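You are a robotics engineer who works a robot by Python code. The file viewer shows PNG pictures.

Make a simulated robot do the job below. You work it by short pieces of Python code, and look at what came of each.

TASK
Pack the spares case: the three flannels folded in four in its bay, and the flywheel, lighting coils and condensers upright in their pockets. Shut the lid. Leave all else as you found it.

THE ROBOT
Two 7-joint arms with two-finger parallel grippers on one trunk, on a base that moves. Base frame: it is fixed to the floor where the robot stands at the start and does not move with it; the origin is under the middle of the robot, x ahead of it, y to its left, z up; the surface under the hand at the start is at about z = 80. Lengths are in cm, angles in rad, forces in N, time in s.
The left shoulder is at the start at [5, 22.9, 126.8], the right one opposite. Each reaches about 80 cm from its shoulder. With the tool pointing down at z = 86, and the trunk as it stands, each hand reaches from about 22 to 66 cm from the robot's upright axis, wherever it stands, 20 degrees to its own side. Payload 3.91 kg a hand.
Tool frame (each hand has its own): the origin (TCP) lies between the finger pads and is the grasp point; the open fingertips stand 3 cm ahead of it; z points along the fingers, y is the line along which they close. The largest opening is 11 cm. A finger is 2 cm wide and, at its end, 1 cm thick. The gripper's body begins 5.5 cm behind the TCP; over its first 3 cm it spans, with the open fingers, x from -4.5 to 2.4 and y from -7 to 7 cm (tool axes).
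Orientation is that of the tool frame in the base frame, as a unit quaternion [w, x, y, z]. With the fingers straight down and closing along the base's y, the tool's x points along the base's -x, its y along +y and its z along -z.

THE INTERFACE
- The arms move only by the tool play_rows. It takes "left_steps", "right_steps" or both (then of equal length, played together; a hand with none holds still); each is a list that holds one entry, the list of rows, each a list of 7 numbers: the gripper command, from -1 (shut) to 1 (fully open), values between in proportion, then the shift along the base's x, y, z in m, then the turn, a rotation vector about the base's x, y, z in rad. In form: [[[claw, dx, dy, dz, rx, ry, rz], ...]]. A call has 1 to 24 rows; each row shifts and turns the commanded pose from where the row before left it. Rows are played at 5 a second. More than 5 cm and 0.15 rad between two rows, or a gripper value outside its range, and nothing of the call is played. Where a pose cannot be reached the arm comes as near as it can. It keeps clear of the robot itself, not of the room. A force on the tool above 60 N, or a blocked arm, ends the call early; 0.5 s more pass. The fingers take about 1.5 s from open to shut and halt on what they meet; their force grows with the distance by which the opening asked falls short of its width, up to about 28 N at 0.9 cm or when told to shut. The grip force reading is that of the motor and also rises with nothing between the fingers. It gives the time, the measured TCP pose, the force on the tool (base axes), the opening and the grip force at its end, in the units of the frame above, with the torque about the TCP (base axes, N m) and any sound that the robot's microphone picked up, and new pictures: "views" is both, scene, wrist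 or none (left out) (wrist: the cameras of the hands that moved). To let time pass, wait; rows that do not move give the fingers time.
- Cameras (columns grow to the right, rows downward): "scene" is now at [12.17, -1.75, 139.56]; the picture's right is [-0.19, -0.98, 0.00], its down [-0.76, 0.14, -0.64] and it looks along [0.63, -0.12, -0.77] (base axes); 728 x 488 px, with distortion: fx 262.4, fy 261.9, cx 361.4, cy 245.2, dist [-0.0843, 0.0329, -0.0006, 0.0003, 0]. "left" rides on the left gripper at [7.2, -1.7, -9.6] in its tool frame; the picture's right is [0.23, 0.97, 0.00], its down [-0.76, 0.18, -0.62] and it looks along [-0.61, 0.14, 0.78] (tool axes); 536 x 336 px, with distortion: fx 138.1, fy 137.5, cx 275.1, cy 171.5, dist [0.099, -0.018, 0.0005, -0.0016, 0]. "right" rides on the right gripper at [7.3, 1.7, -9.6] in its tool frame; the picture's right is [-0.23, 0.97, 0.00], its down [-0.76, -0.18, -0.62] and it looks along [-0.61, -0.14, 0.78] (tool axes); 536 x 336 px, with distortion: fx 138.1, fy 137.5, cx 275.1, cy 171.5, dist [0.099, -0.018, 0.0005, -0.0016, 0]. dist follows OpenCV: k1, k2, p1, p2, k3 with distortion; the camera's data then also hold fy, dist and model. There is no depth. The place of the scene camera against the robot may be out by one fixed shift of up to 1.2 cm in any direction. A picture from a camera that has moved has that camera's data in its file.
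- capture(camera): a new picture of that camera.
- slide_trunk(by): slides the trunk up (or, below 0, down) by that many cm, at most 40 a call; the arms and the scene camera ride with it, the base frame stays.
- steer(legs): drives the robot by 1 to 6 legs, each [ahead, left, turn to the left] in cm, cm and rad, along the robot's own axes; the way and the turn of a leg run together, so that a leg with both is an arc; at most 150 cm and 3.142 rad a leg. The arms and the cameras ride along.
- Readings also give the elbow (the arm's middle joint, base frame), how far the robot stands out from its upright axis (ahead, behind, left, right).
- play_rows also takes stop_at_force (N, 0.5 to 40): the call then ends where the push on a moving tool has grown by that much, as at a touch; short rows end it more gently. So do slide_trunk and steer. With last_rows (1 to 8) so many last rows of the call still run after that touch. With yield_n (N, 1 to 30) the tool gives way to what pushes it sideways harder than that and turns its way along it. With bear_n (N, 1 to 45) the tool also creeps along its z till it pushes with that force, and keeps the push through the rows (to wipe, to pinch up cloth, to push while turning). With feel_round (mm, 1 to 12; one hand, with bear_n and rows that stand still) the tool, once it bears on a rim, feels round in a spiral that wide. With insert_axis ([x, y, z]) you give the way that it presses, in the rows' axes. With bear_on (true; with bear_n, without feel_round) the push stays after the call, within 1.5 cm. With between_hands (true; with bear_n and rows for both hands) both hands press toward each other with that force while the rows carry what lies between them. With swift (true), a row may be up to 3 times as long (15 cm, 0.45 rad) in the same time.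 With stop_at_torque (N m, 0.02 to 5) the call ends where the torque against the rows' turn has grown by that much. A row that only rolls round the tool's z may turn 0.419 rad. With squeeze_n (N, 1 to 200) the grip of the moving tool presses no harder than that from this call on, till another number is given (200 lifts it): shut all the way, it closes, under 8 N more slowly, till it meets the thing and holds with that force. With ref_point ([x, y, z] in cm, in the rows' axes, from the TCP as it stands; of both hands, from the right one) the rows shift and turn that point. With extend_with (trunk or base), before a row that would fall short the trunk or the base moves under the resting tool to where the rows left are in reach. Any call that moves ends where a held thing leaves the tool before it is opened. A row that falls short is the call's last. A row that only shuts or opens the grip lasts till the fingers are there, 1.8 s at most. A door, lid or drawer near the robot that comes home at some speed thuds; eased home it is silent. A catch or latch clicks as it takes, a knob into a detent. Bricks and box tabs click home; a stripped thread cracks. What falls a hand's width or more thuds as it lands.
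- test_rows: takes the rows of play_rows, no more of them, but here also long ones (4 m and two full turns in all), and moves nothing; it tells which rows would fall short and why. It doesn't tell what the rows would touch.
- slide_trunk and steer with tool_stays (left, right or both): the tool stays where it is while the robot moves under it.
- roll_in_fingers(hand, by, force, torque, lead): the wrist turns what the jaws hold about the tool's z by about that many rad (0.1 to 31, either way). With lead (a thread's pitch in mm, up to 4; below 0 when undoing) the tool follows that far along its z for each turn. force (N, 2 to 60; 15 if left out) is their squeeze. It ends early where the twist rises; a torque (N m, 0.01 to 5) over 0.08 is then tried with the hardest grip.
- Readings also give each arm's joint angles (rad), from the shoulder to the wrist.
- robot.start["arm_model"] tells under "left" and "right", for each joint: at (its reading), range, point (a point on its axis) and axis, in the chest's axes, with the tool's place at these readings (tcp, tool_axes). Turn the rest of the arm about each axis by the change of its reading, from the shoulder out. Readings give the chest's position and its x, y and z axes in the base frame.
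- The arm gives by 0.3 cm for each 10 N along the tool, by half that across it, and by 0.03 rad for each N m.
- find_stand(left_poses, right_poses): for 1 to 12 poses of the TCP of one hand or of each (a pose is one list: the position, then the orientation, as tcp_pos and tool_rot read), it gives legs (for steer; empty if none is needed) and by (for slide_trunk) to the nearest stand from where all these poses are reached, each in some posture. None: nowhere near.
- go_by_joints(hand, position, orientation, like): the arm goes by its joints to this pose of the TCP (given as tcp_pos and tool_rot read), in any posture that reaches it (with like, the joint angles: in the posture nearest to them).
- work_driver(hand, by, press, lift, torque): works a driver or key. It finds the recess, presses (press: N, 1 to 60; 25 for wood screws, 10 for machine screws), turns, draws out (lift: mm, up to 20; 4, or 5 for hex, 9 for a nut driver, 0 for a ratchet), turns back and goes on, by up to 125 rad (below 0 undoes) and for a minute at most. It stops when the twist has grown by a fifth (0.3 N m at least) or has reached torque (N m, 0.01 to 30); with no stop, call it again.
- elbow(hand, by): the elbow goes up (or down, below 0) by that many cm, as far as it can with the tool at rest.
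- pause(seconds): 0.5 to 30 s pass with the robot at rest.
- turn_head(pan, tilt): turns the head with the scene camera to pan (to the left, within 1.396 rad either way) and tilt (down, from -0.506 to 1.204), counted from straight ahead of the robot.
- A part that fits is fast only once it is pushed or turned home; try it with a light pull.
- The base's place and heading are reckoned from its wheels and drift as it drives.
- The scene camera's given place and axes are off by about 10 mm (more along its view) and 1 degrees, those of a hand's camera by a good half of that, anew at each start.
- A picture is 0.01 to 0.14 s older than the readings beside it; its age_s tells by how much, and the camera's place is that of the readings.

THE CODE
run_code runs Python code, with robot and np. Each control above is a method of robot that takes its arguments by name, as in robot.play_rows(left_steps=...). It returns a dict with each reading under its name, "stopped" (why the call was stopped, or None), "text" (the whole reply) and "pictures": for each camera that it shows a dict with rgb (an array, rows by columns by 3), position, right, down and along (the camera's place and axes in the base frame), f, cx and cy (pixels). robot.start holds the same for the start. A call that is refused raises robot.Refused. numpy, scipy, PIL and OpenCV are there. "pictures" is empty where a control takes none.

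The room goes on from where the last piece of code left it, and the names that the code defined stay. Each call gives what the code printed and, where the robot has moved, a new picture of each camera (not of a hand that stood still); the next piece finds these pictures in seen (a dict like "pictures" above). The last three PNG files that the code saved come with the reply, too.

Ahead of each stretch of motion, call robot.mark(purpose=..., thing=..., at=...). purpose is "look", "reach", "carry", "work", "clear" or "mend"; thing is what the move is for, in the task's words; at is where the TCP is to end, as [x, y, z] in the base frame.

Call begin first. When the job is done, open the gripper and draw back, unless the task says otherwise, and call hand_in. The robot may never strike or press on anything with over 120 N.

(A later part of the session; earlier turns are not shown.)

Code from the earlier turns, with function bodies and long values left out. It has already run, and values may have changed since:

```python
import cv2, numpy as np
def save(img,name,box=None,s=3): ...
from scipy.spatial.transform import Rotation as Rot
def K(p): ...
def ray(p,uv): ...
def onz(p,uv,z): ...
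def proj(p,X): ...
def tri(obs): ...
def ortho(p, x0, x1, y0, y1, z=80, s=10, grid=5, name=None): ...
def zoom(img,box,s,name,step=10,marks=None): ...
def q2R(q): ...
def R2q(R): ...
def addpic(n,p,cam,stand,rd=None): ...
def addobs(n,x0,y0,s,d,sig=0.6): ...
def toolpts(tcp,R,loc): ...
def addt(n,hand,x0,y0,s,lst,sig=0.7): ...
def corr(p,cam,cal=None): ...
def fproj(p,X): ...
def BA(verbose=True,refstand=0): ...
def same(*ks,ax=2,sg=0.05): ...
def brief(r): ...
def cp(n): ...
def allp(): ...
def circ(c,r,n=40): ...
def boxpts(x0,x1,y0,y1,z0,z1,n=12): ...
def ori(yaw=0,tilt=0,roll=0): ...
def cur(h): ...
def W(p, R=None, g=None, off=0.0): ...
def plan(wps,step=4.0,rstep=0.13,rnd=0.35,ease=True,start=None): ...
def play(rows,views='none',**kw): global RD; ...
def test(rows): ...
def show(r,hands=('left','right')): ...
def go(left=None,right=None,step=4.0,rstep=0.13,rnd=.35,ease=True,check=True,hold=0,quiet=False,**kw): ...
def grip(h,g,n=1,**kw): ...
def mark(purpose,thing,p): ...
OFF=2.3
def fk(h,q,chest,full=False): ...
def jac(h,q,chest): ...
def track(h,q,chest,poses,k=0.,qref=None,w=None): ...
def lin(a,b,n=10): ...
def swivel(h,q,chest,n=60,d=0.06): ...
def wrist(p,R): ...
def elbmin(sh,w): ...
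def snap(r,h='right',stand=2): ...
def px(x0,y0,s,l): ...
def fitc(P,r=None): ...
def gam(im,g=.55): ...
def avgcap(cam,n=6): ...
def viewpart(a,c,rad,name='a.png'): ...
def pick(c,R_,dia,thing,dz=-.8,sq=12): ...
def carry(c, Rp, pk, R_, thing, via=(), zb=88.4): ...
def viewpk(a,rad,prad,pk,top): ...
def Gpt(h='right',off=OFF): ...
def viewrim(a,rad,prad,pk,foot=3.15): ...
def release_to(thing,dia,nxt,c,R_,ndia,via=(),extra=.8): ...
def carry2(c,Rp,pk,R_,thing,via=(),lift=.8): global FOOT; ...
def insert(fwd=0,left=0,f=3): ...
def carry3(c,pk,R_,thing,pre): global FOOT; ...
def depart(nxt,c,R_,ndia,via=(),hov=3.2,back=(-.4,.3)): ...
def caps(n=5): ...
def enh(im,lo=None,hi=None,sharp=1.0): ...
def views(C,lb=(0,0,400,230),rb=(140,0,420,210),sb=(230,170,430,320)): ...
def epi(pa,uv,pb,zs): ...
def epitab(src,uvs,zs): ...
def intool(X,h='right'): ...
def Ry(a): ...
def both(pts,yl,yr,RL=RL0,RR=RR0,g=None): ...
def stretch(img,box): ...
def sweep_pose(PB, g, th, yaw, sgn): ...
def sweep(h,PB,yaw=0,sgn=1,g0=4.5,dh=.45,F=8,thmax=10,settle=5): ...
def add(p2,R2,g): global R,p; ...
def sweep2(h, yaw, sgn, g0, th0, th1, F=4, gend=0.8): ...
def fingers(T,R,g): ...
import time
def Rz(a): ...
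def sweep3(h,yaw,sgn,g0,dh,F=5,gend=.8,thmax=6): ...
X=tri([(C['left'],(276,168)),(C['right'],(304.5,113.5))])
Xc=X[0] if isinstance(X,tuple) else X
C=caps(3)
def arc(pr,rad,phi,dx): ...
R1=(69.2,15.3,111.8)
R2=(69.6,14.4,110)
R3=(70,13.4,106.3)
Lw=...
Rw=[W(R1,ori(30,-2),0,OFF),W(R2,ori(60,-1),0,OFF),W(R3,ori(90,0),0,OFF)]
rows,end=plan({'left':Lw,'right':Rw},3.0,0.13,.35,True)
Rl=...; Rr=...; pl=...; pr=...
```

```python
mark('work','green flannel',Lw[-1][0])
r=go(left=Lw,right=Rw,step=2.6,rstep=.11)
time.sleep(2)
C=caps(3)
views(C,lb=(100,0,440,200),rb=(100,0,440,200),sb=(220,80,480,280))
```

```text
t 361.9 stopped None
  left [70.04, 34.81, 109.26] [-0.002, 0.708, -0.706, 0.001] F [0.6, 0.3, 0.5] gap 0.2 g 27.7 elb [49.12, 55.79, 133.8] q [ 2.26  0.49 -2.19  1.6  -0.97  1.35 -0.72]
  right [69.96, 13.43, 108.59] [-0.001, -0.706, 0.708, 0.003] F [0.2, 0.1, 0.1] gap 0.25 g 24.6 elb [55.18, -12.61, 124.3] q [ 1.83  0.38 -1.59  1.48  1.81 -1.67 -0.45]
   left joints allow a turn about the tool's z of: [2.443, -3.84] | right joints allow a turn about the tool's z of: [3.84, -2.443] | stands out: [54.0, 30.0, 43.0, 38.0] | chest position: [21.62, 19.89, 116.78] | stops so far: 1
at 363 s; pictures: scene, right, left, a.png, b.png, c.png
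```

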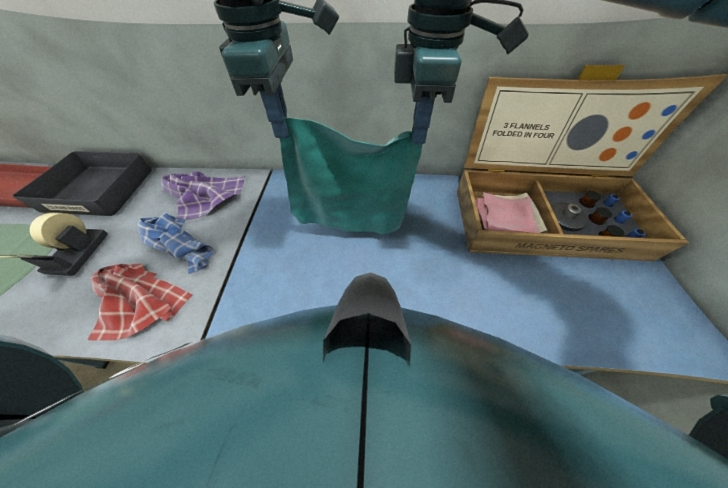

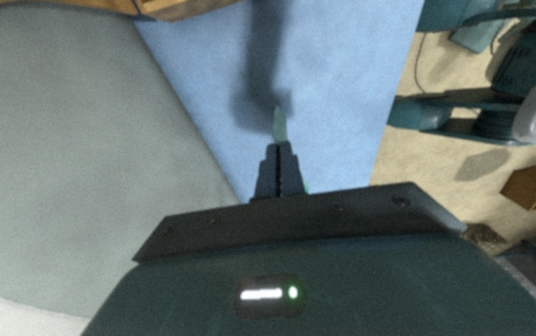

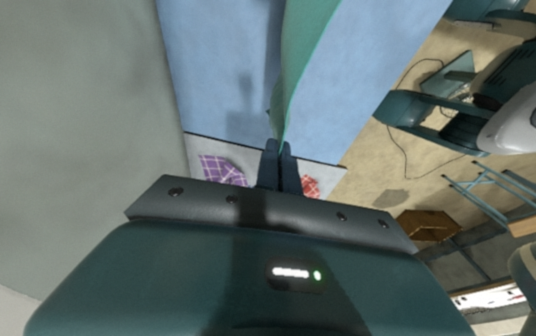

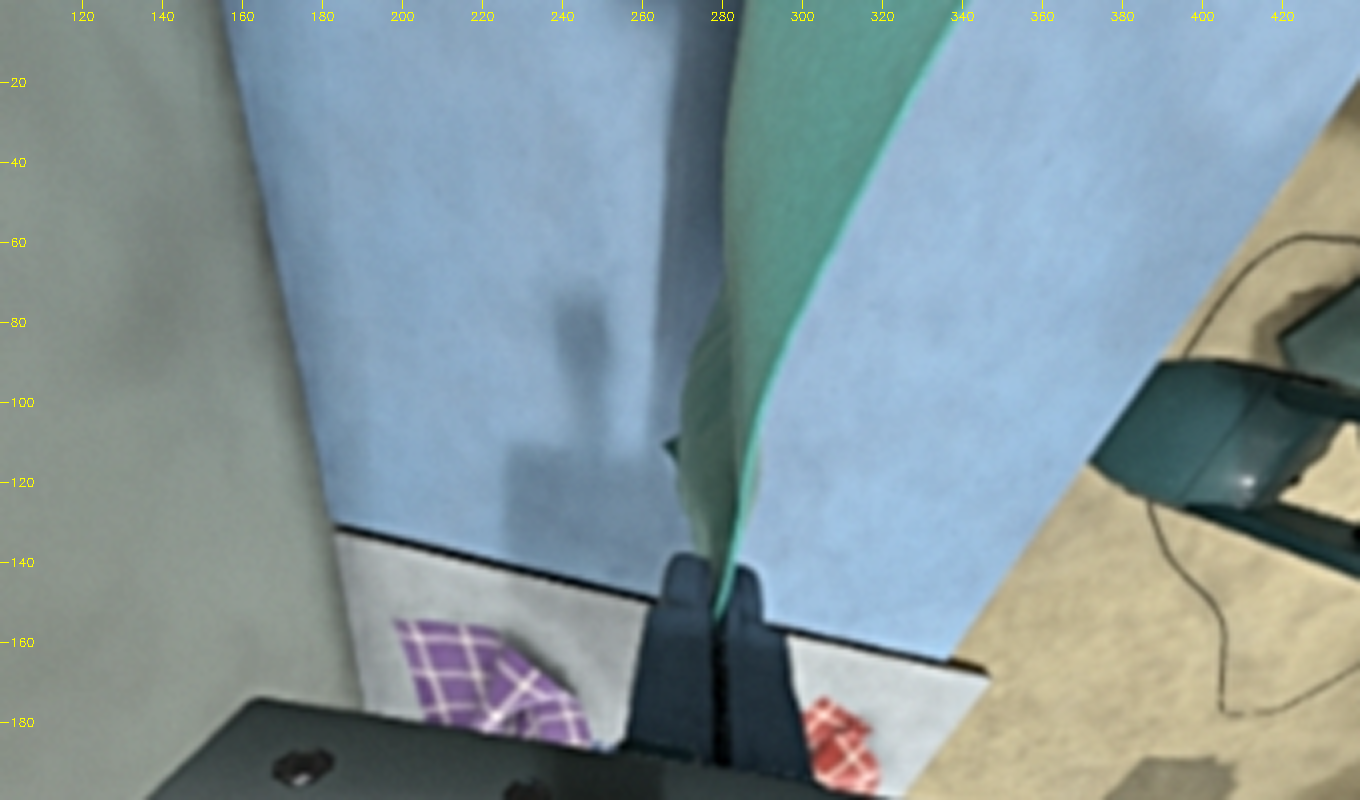

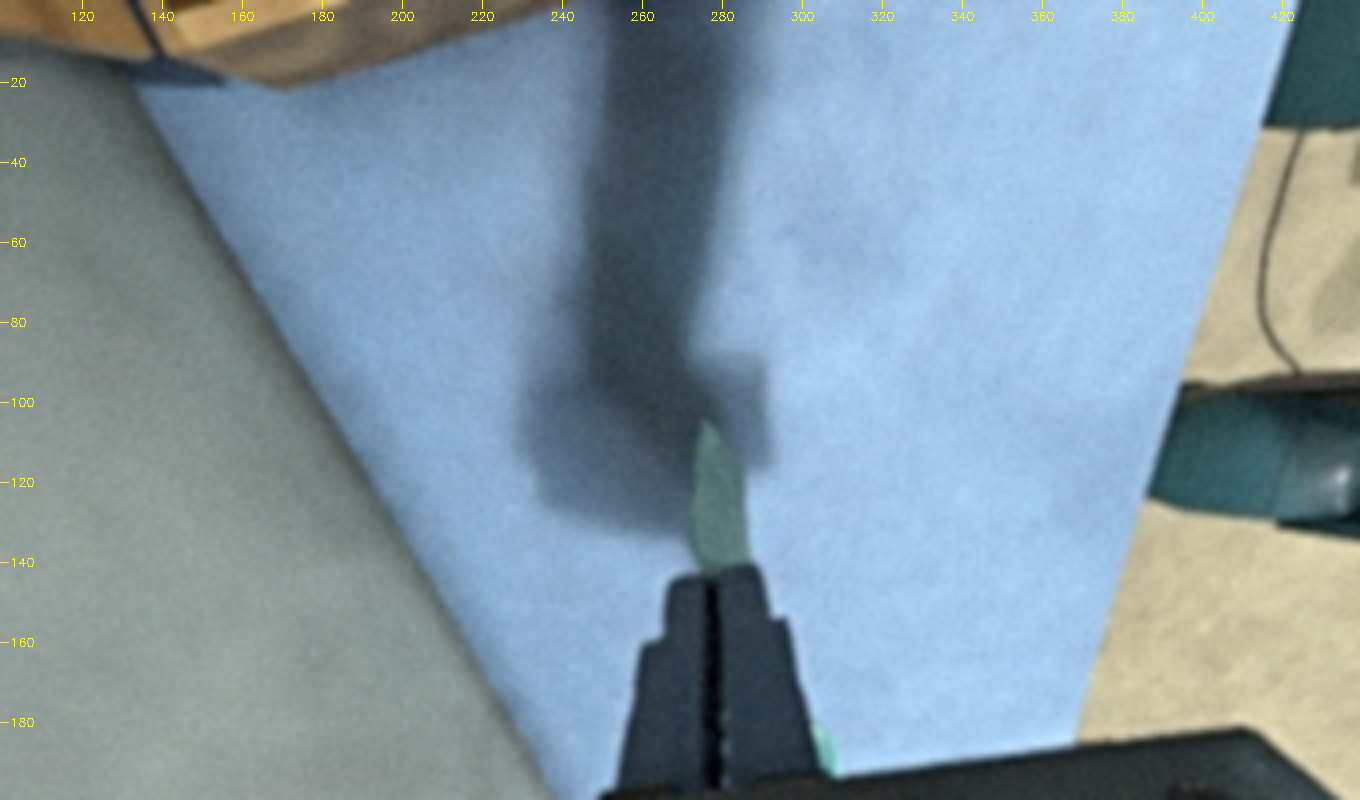

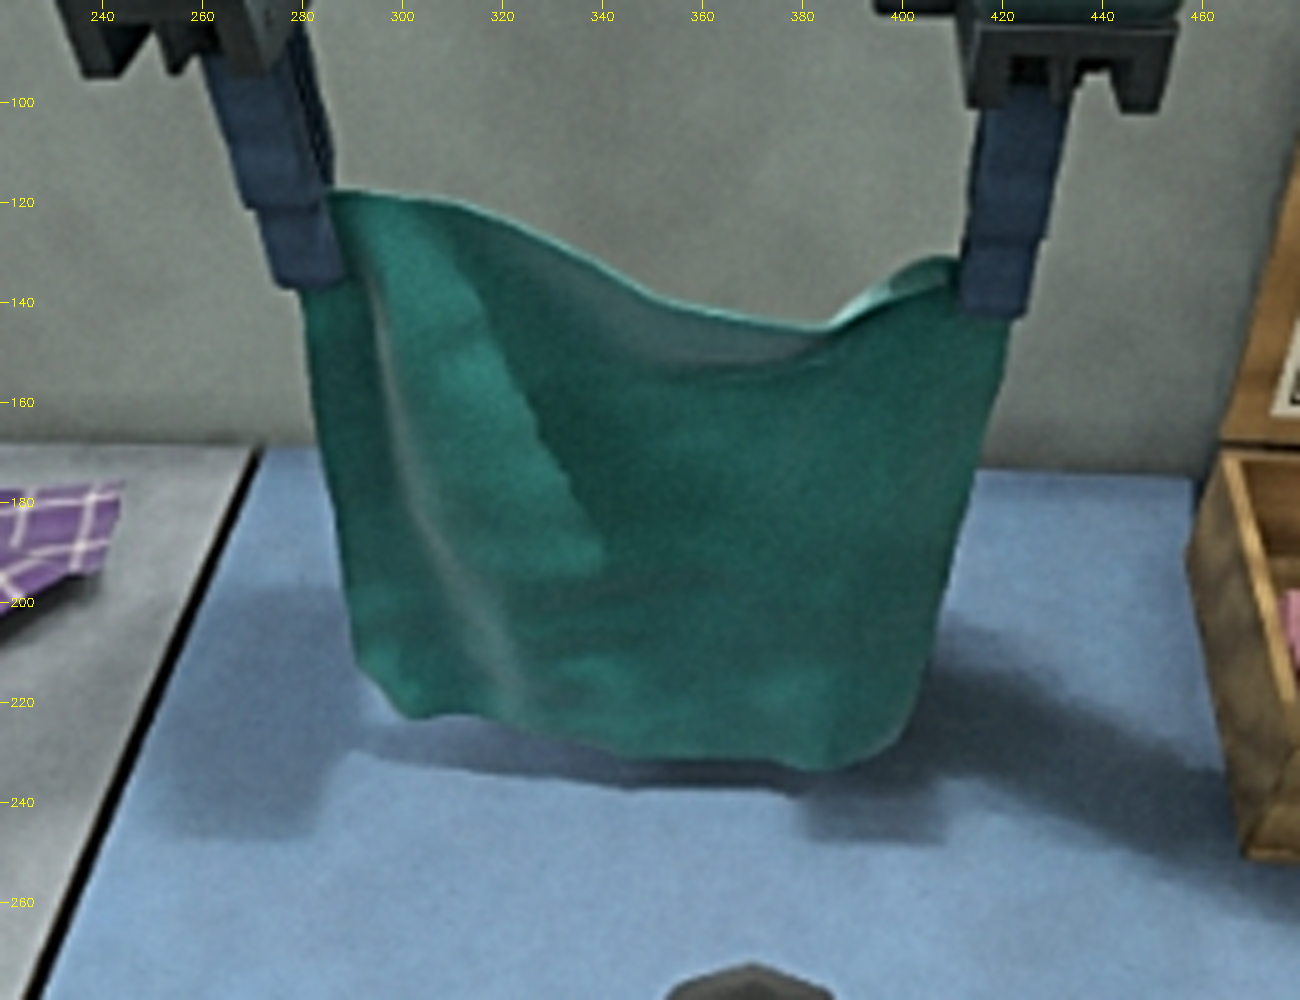

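```python
print(tri([(C['left'],(266,111)),(C['scene'],(291,212))]))
for uv in((402,222),(399,227),(404,216)):
    print(tri([(C['right'],(276,105)),(C['scene'],uv)]))
def onx(p,uv,x):
    a=onz(p,uv,80.0);a=np.ravel(a);c=p['position'];t=(x-c[0])/(a[0]-c[0]);return c+t*(a-c)
for uv in((302,223),(312,222),(345,231),(383,233),(398,227)):
    print(uv,onx(C['scene'],uv,69.5).round(1),onx(C['scene'],uv,70.5).round(1))
for uv in((292,230),(345,237),(380,238)): print('shadow',np.round(onz(C['scene'],uv,79.8),1))
print(fproj(C['scene'],[Gpt('left',3),Gpt('right',3)]))
zoom(enh(C['scene']['rgb'],sharp=.5),(270,190,430,260),8,'c.png',10)
```

```text
(array([71.957, 38.001, 85.472]), [0.6362271019619058, 0.6362271019618876])
(array([70.456, 13.876, 84.955]), [0.1050054567972887, 0.10500545679729599])
(array([70.571, 14.325, 83.044]), [0.08614772508968456, 0.0861477250896818])
(array([70.398, 13.551, 86.917]), [0.021255689928984373, 0.021255689928972893])
(302, 223) [69.5 35.8 84.7] [70.5 36.3 83.5]
(312, 222) [69.5 33.5 85.1] [70.5 33.9 84. ]
(345, 231) [69.5 26.4 82.3] [70.5 26.6 81. ]
(383, 233) [69.5 17.8 82. ] [70.5 17.7 80.7]
(398, 227) [69.5 14.6 84.3] [70.5 14.5 83.1]
shadow [71.3 39.6 79.8]
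shadow [69.7 26.6 79.8]
shadow [69.7 18.4 79.8]
[[281.998 132.892]
 [418.159 138.499]]
at 363 s; pictures: c.png
```

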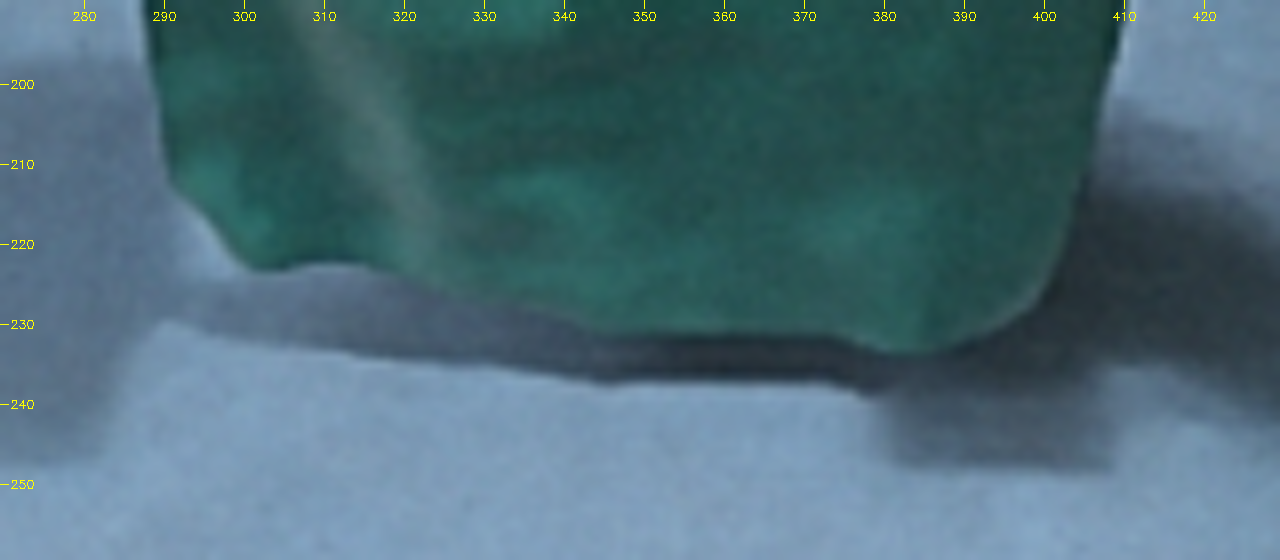

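```python
for h,sx in(('left',1),('right',-1)):
    p,R=cur(h)
    print(h,[ (z,np.round(fproj(C['scene'],p+R.apply([sx*1.0,0,z]))[0],1).tolist()) for z in (3,2,1,0,-1)])
p,R=cur('left')
print([(z,np.round(fproj(C['left'],p+R.apply([1.0,0,z]))[0],1).tolist()) for z in (3,2,1,0,-1)])
zoom(enh(C['scene']['rgb'],sharp=.5),(255,100,445,170),7,'c.png',10)
zoom(enh(C['left']['rgb'],sharp=.5),(240,80,320,180),10,'a.png',10)
```

```text
left [(3, [288.2, 132.9]), (2, [286.7, 127.0]), (1, [285.1, 121.0]), (0, [283.5, 114.7]), (-1, [281.8, 108.2])]
right [(3, [411.7, 138.3]), (2, [412.6, 132.5]), (1, [413.5, 126.4]), (0, [414.4, 120.0]), (-1, [415.4, 113.5])]
[(3, [278.2, 140.0]), (2, [278.2, 144.7]), (1, [278.3, 149.9]), (0, [278.4, 155.8]), (-1, [278.4, 162.6])]
at 363 s; pictures: c.png, a.png
```

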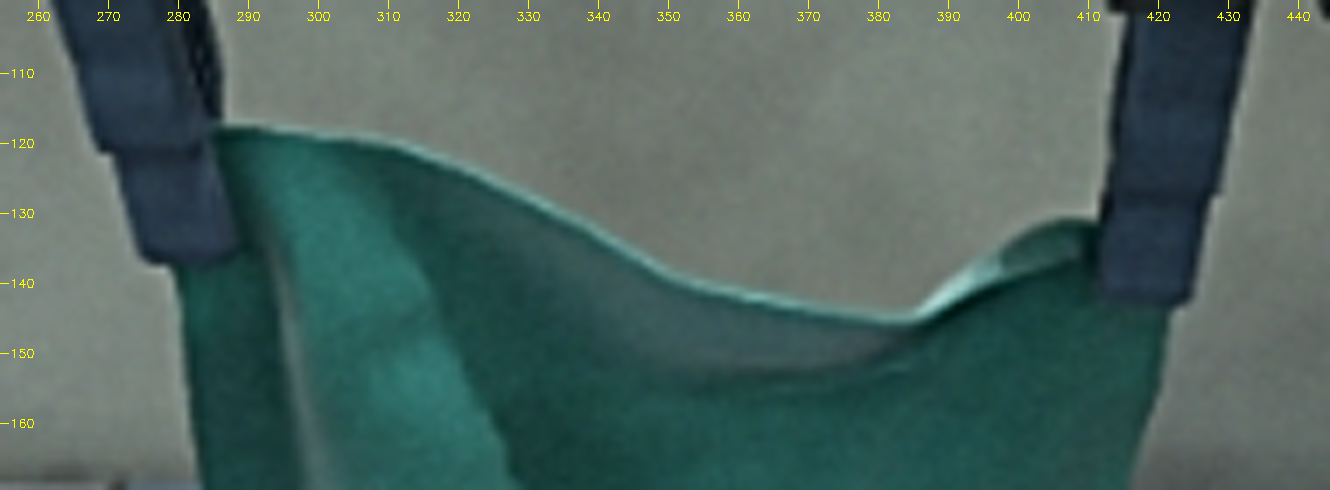

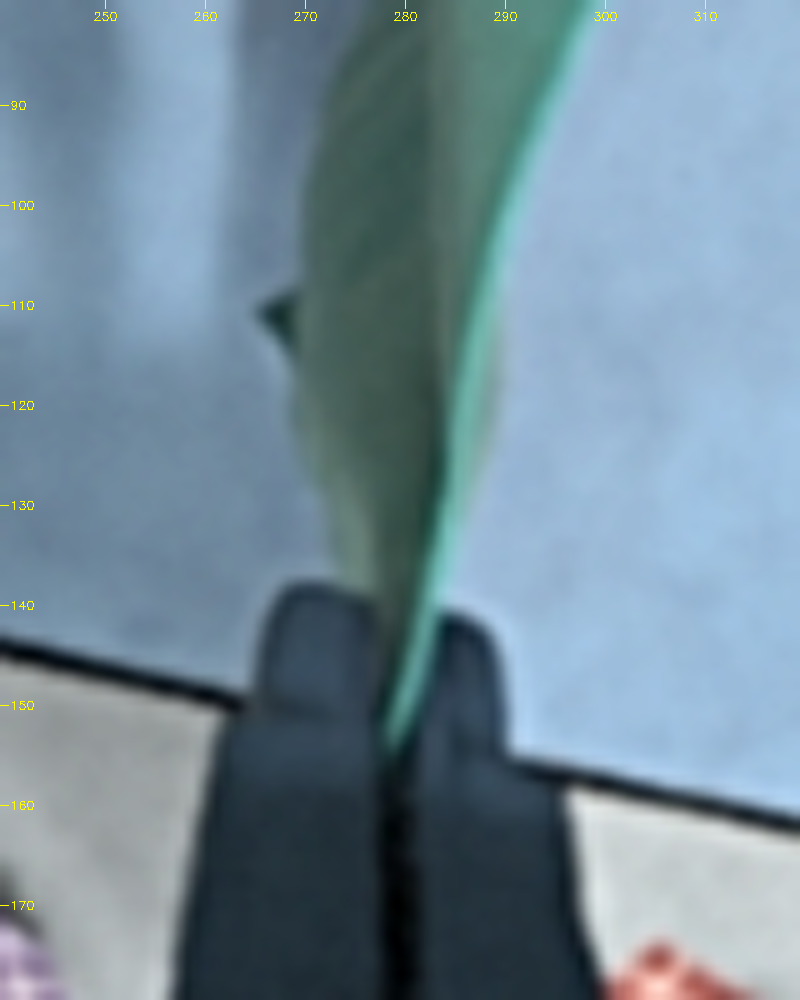

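```python
OL,OR=2.1,3.7
RLg,RRg=ori(90,4),ori(90,0)
def both2(pts,yl,yr,g=None):
    return dict(left=[W((x,yl,z),Ry(a)*RLg,g,OL) for x,z,a in pts],right=[W((x,yr,z),Ry(a)*RRg,g,OR) for x,z,a in pts])
wp=both2([(75.5,105.9,0)],35.5,13.0)
mark('carry','green flannel',wp['left'][-1][0])
r=go(**wp,step=1.2)
time.sleep(2)
C=caps(3)
views(C,lb=(160,0,400,190),rb=(160,0,400,200),sb=(240,80,460,260))
```

```text
t 365.2 stopped None
  left [75.53, 35.35, 107.97] [-0.022, 0.707, -0.706, -0.024] F [0.6, 0.5, 0.9] gap 0.2 g 28.4 elb [52.1, 52.31, 131.81] q [ 2.14  0.37 -2.2   1.32 -1.    1.42 -0.84]
  right [75.53, 12.93, 109.58] [0.003, -0.705, 0.709, 0.001] F [0.3, -0.2, 0.2] gap 0.25 g 25.0 elb [55.99, -9.7, 124.51] q [ 1.83  0.28 -1.61  1.19  1.79 -1.69 -0.64]
   left joints allow a turn about the tool's z of: [2.269, -4.014] | right joints allow a turn about the tool's z of: [3.665, -2.269] | stands out: [60.0, 30.0, 40.0, 36.0] | chest position: [21.62, 19.88, 116.78] | stops so far: 1
at 366 s; pictures: scene, right, left, a.png, b.png, c.png
```

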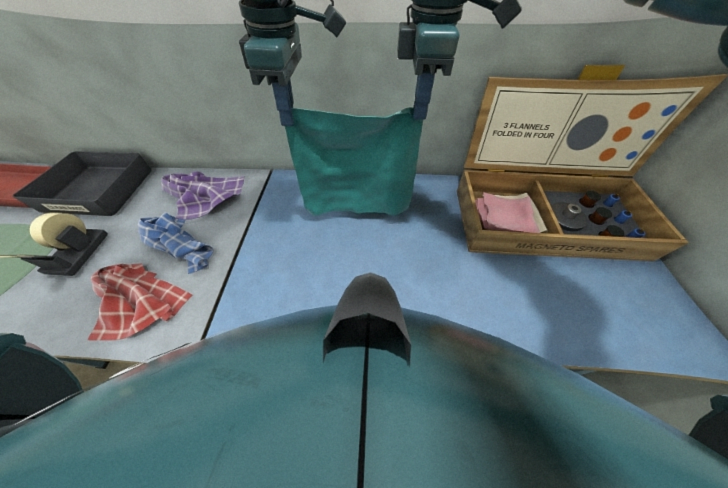

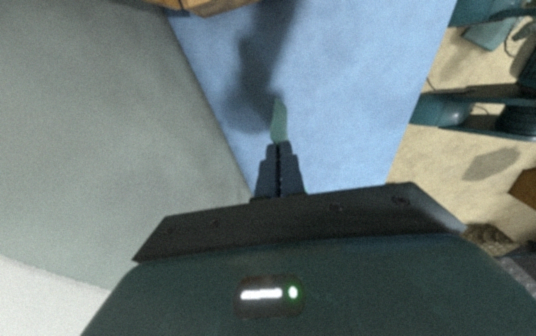

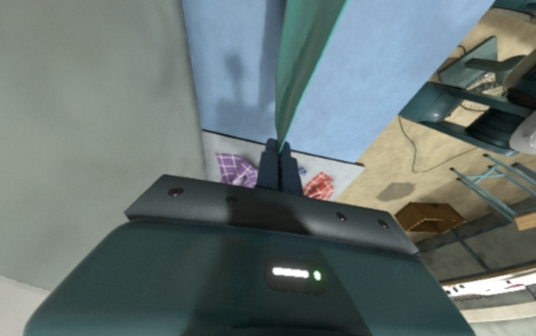

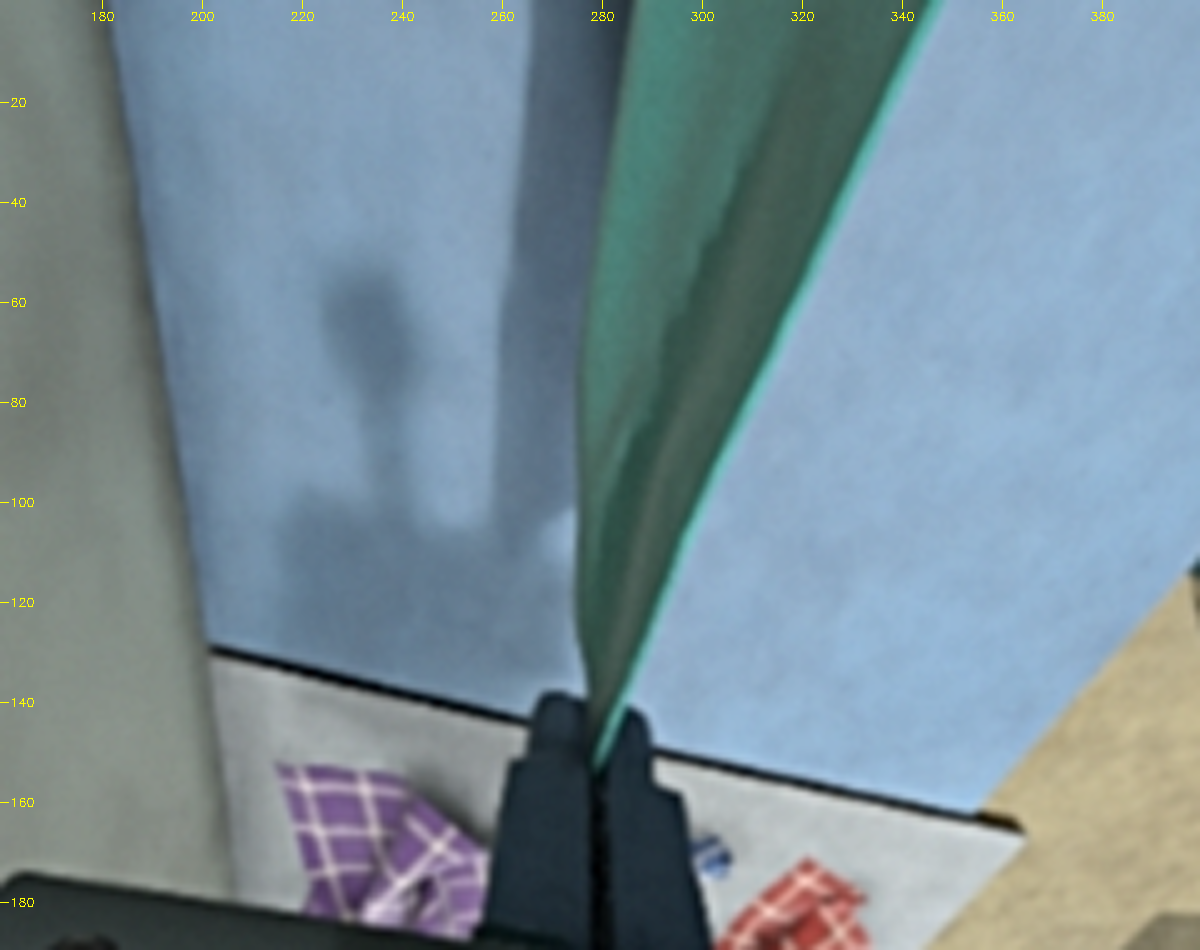

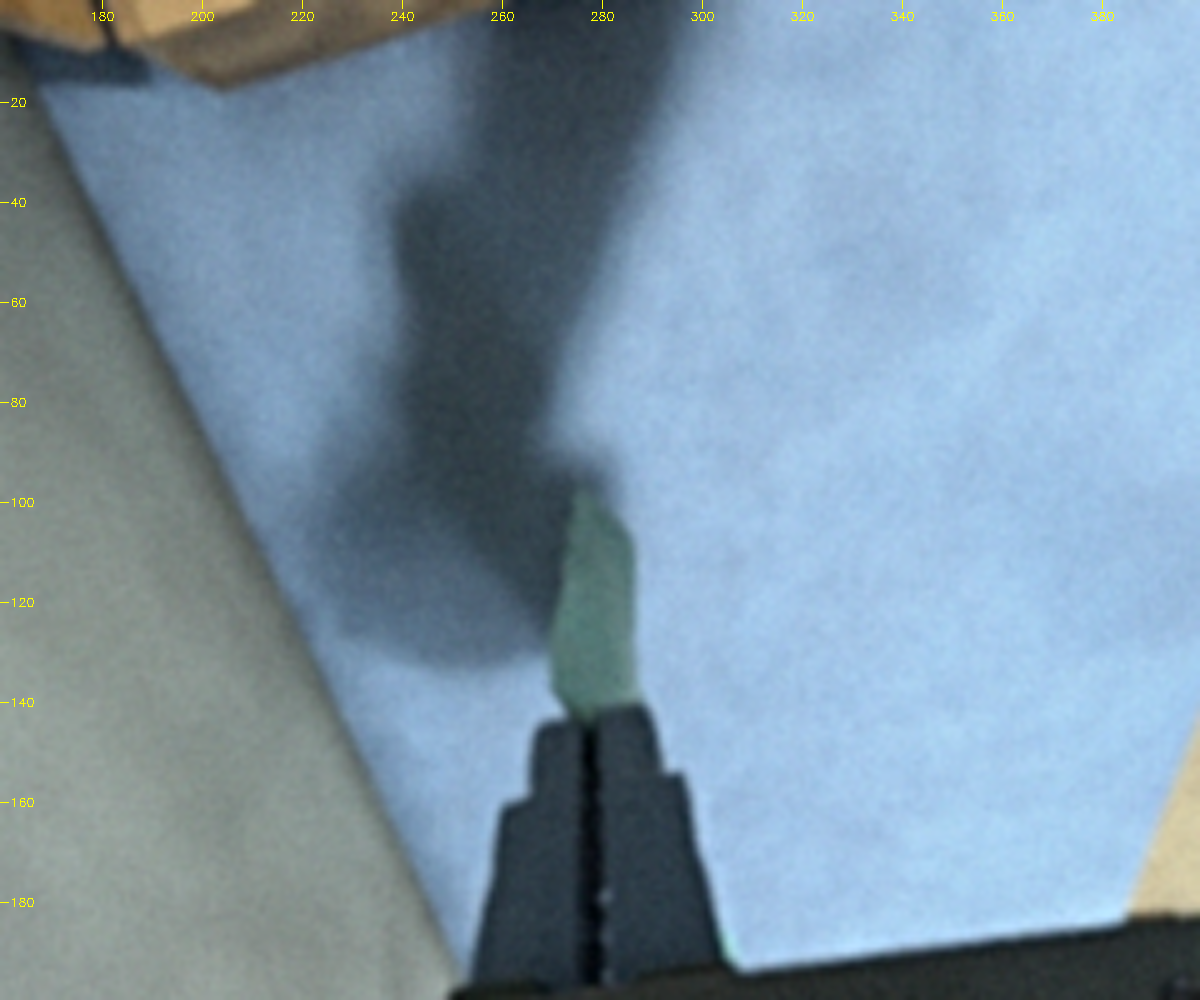

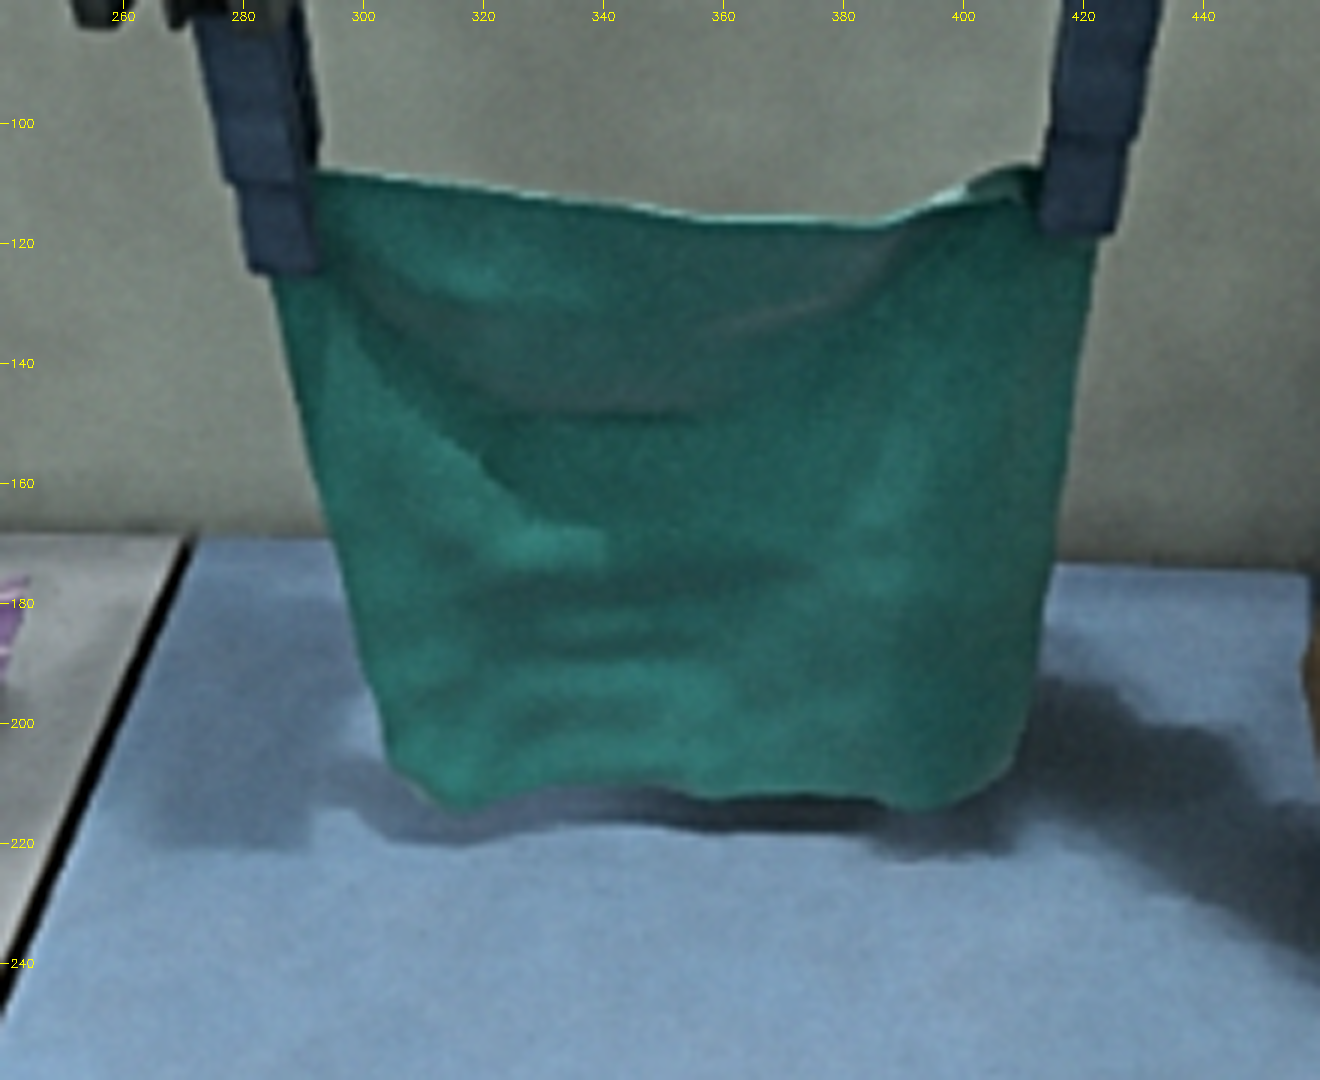

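```python
wp=both2([(73.8,104.5,4),(70.0,102.0,8),(60.4,91.2,2)],35.6,12.9)
mark('work','green flannel',wp['left'][-1][0])
r=go(**wp,step=2.0)
time.sleep(1)
C=caps(3)
views(C,lb=(100,0,400,190),rb=(140,0,400,200),sb=(230,150,470,320))
```

```text
t 369.2 stopped None
  left [60.29, 35.51, 93.31] [-0.038, 0.707, -0.706, -0.013] F [0.6, 0.4, 0.9] gap 0.2 g 28.3 elb [51.2, 58.99, 126.88] q [ 2.    0.6  -2.24  2.08 -1.49  1.11 -0.22]
  right [60.25, 12.97, 94.89] [-0.012, 0.71, -0.704, 0.013] F [0.1, -0.2, 0.1] gap 0.25 g 24.5 elb [54.61, -16.19, 118.98] q [ 1.66  0.5  -1.77  1.98  1.55 -1.4  -0.1 ]
   left joints allow a turn about the tool's z of: [2.793, -3.316] | right joints allow a turn about the tool's z of: [3.142, -2.793] | stands out: [44.0, 30.0, 46.0, 42.0] | chest position: [21.64, 19.9, 116.84] | stops so far: 1
at 369 s; pictures: scene, right, left, a.png, b.png, c.png
```

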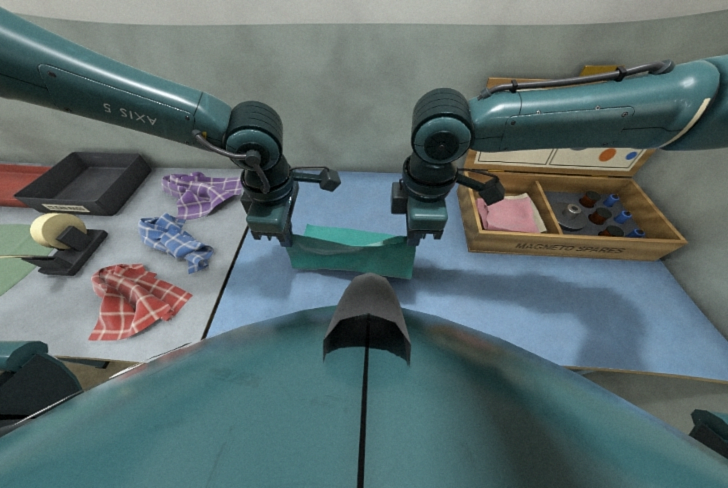

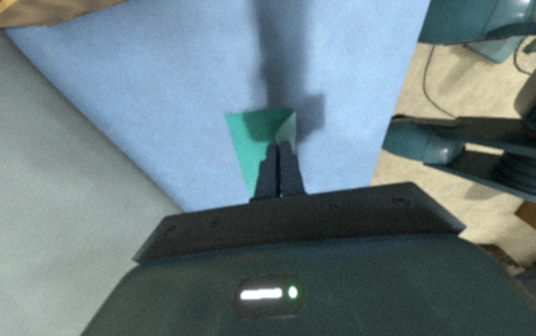

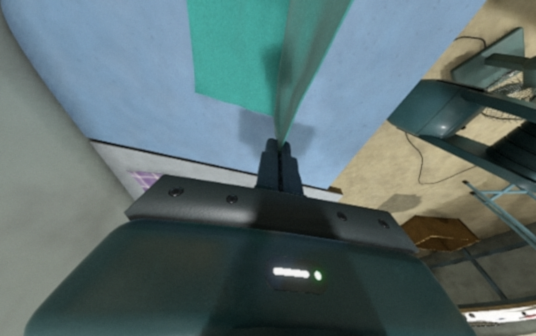

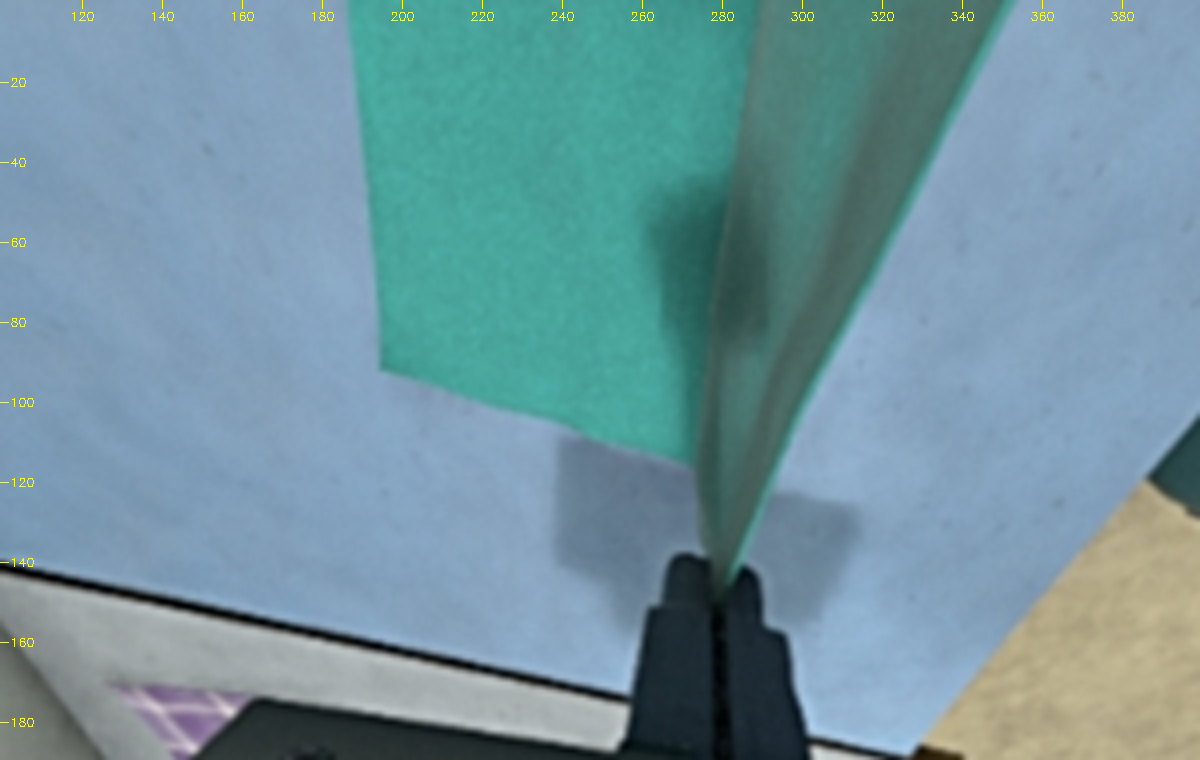

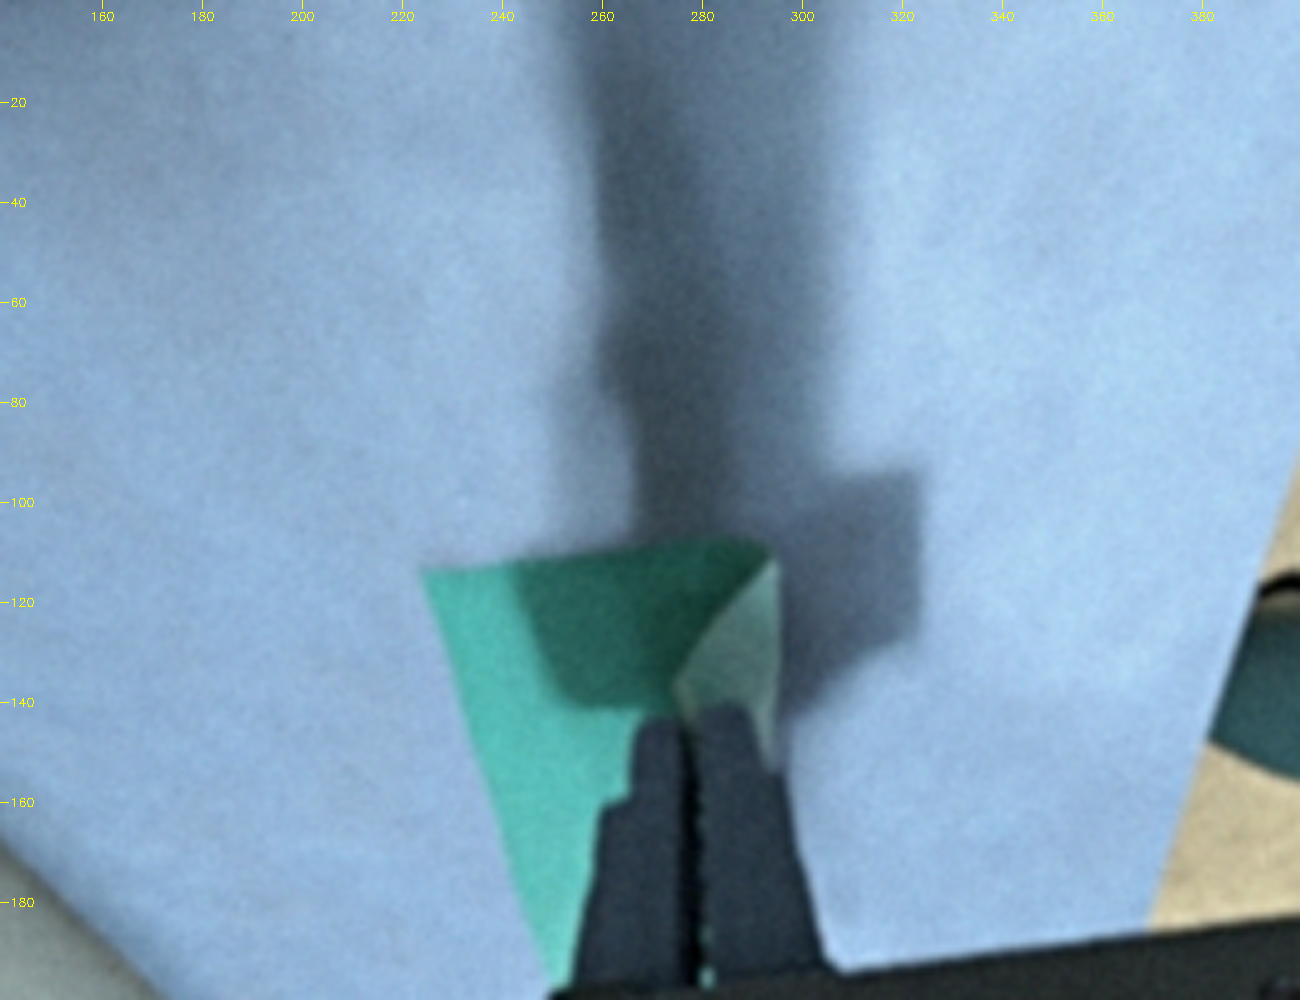

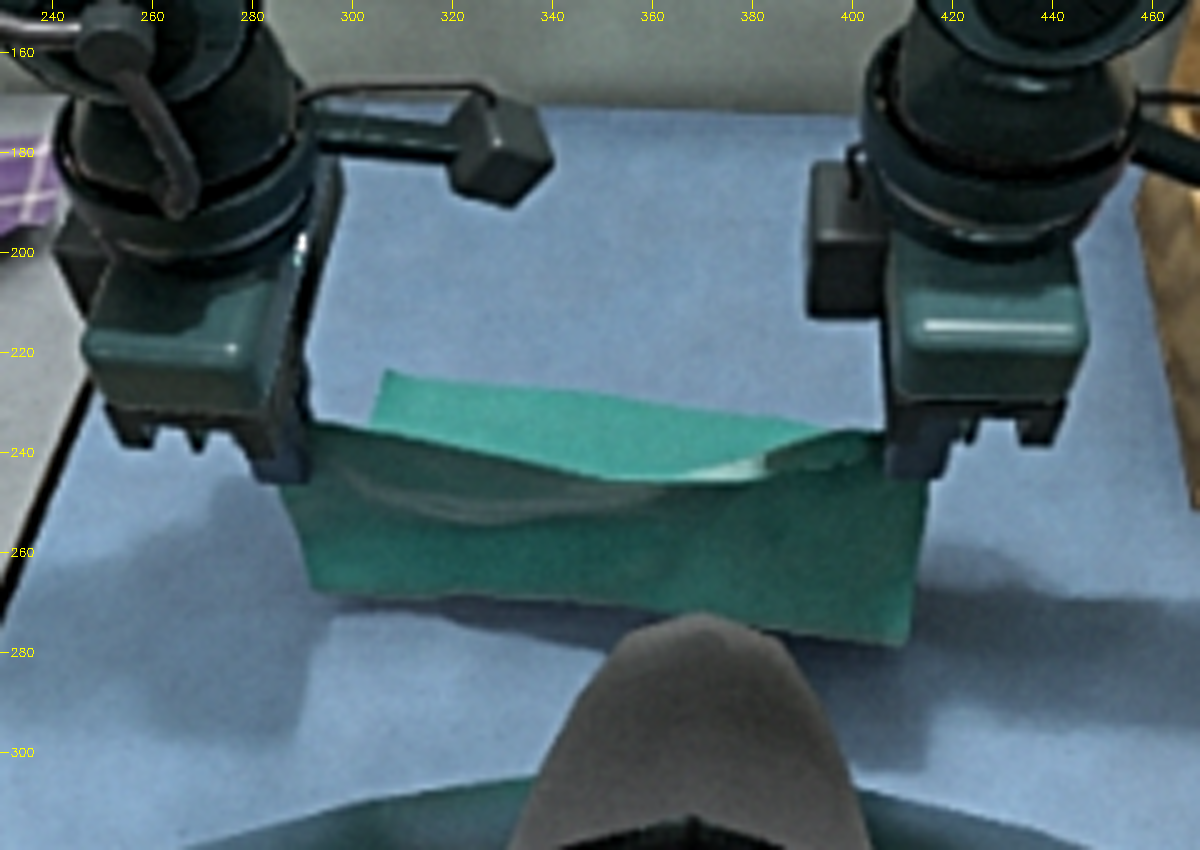

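```python
print('L corner',onz(C['left'],(194.5,92),80.0),onz(C['scene'],(306.5,223.5),80.0))
print('L side',onz(C['left'],(272,116),80.0),'far edge',onz(C['left'],(186.5,0),80.0),onz(C['scene'],(395,235.5),80.0))
print('R corner',onz(C['right'],(223.5,113.3),80.4))
print('R side',onz(C['right'],(285,107.5),80.4),'far edge',onz(C['right'],(249,196),80.4))
print('fold',onz(C['scene'],(292,267),80.8),onz(C['scene'],(410,278),80.8))
zoom(enh(C['left']['rgb'],sharp=.5),(240,100,320,180),10,'a.png',10)
zoom(enh(C['scene']['rgb'],sharp=.5),(270,215,430,285),8,'c.png',10)
```

```text
L corner [73.142 36.207 80.   ] [73.348 36.405 80.   ]
L side [61.48  36.535 80.   ] far edge [72.27  27.643 80.   ] [70.476 14.884 80.   ]
R corner [69.682 10.939 80.4  ]
R side [59.568 12.046 80.4  ] far edge [72.474 31.364 80.4  ]
fold [60.477 37.167 80.8  ] [58.921 12.082 80.8  ]
at 369 s; pictures: a.png, c.png
```

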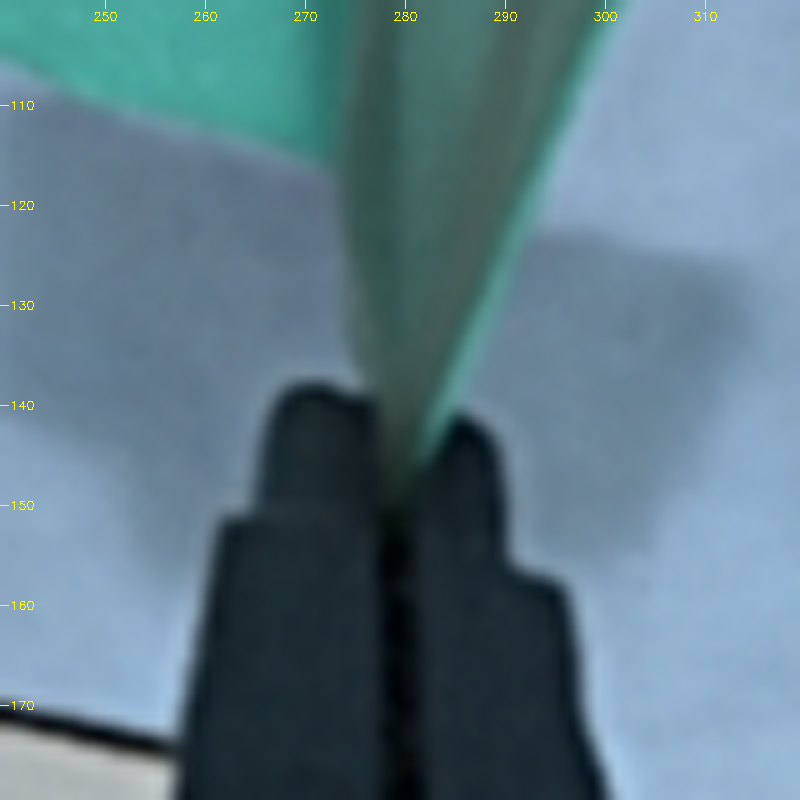

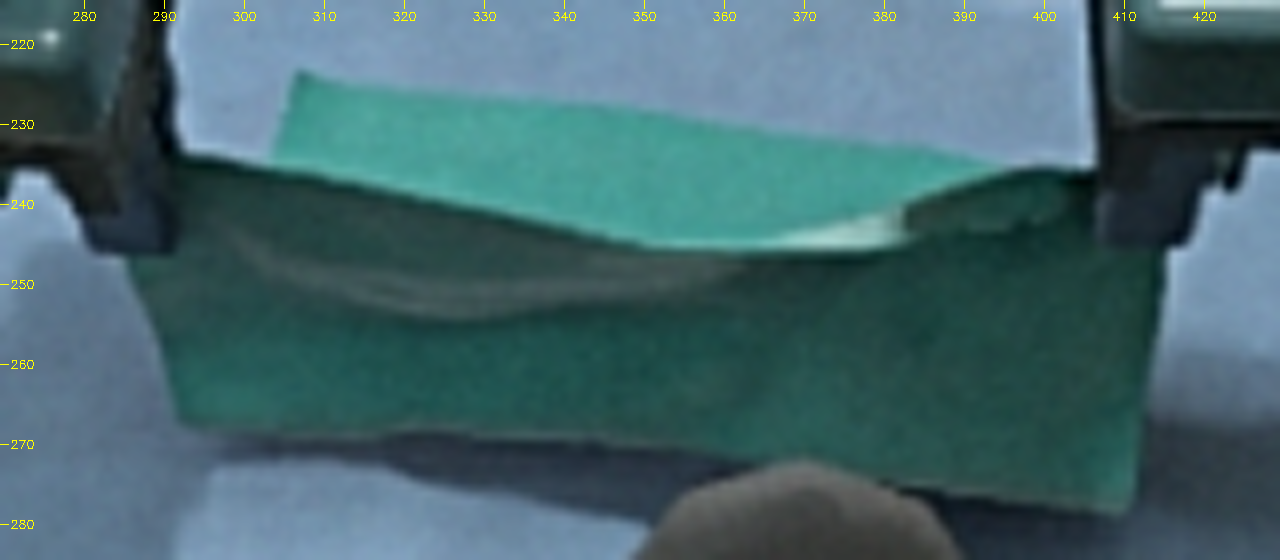

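```python
def RR_(a,yaw,R0): return Rz(yaw)*Ry(a)*R0
Lw=[W((63.2,35.7,89.1),RR_(-7,-2.5,RLg),0,3),W((67.0,35.65,85.7),RR_(-17,-5.5,RLg),0,3),W((69.3,35.6,82.8),RR_(-23,-7,RLg),0,3),W((70.55,35.56,81.45),RR_(-25,-7.5,RLg),0,3)]
Rw=[W((61.4,12.9,89.4),RR_(-7,-2.5,RRg),0,3),W((63.9,12.75,86.0),RR_(-17,-5.5,RRg),0,3),W((65.7,12.7,83.1),RR_(-23,-7,RRg),0,3),W((66.8,12.63,81.8),RR_(-25,-7.5,RRg),0,3)]
mark('work','green flannel',Lw[-1][0])
r=go(left=Lw,right=Rw,step=1.8)
time.sleep(.5)
C=caps(3)
views(C,lb=(140,0,440,200),rb=(160,40,400,220),sb=(250,170,450,320))
```

```text
t 371.8 stopped None
  left [71.69, 35.13, 84.16] [-0.114, -0.637, 0.739, 0.185] F [0.4, 0.1, 0.8] gap 0.2 g 27.9 elb [57.21, 48.0, 114.7] q [ 1.54  0.22 -2.14  0.96 -1.09  1.5  -1.09]
  right [67.98, 12.41, 84.5] [-0.144, -0.645, 0.734, 0.158] F [1.6, -0.1, 1.0] gap 0.24 g 24.8 elb [56.28, -9.61, 110.39] q [ 1.37  0.27 -1.74  1.14  1.84 -1.53 -0.61]
   left joints allow a turn about the tool's z of: [1.92, -4.189] | right joints allow a turn about the tool's z of: [3.84, -2.269] | stands out: [64.0, 30.0, 35.0, 36.0] | chest position: [21.63, 19.88, 116.84] | stops so far: 1
at 372 s; pictures: scene, right, left, a.png, b.png, c.png
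```

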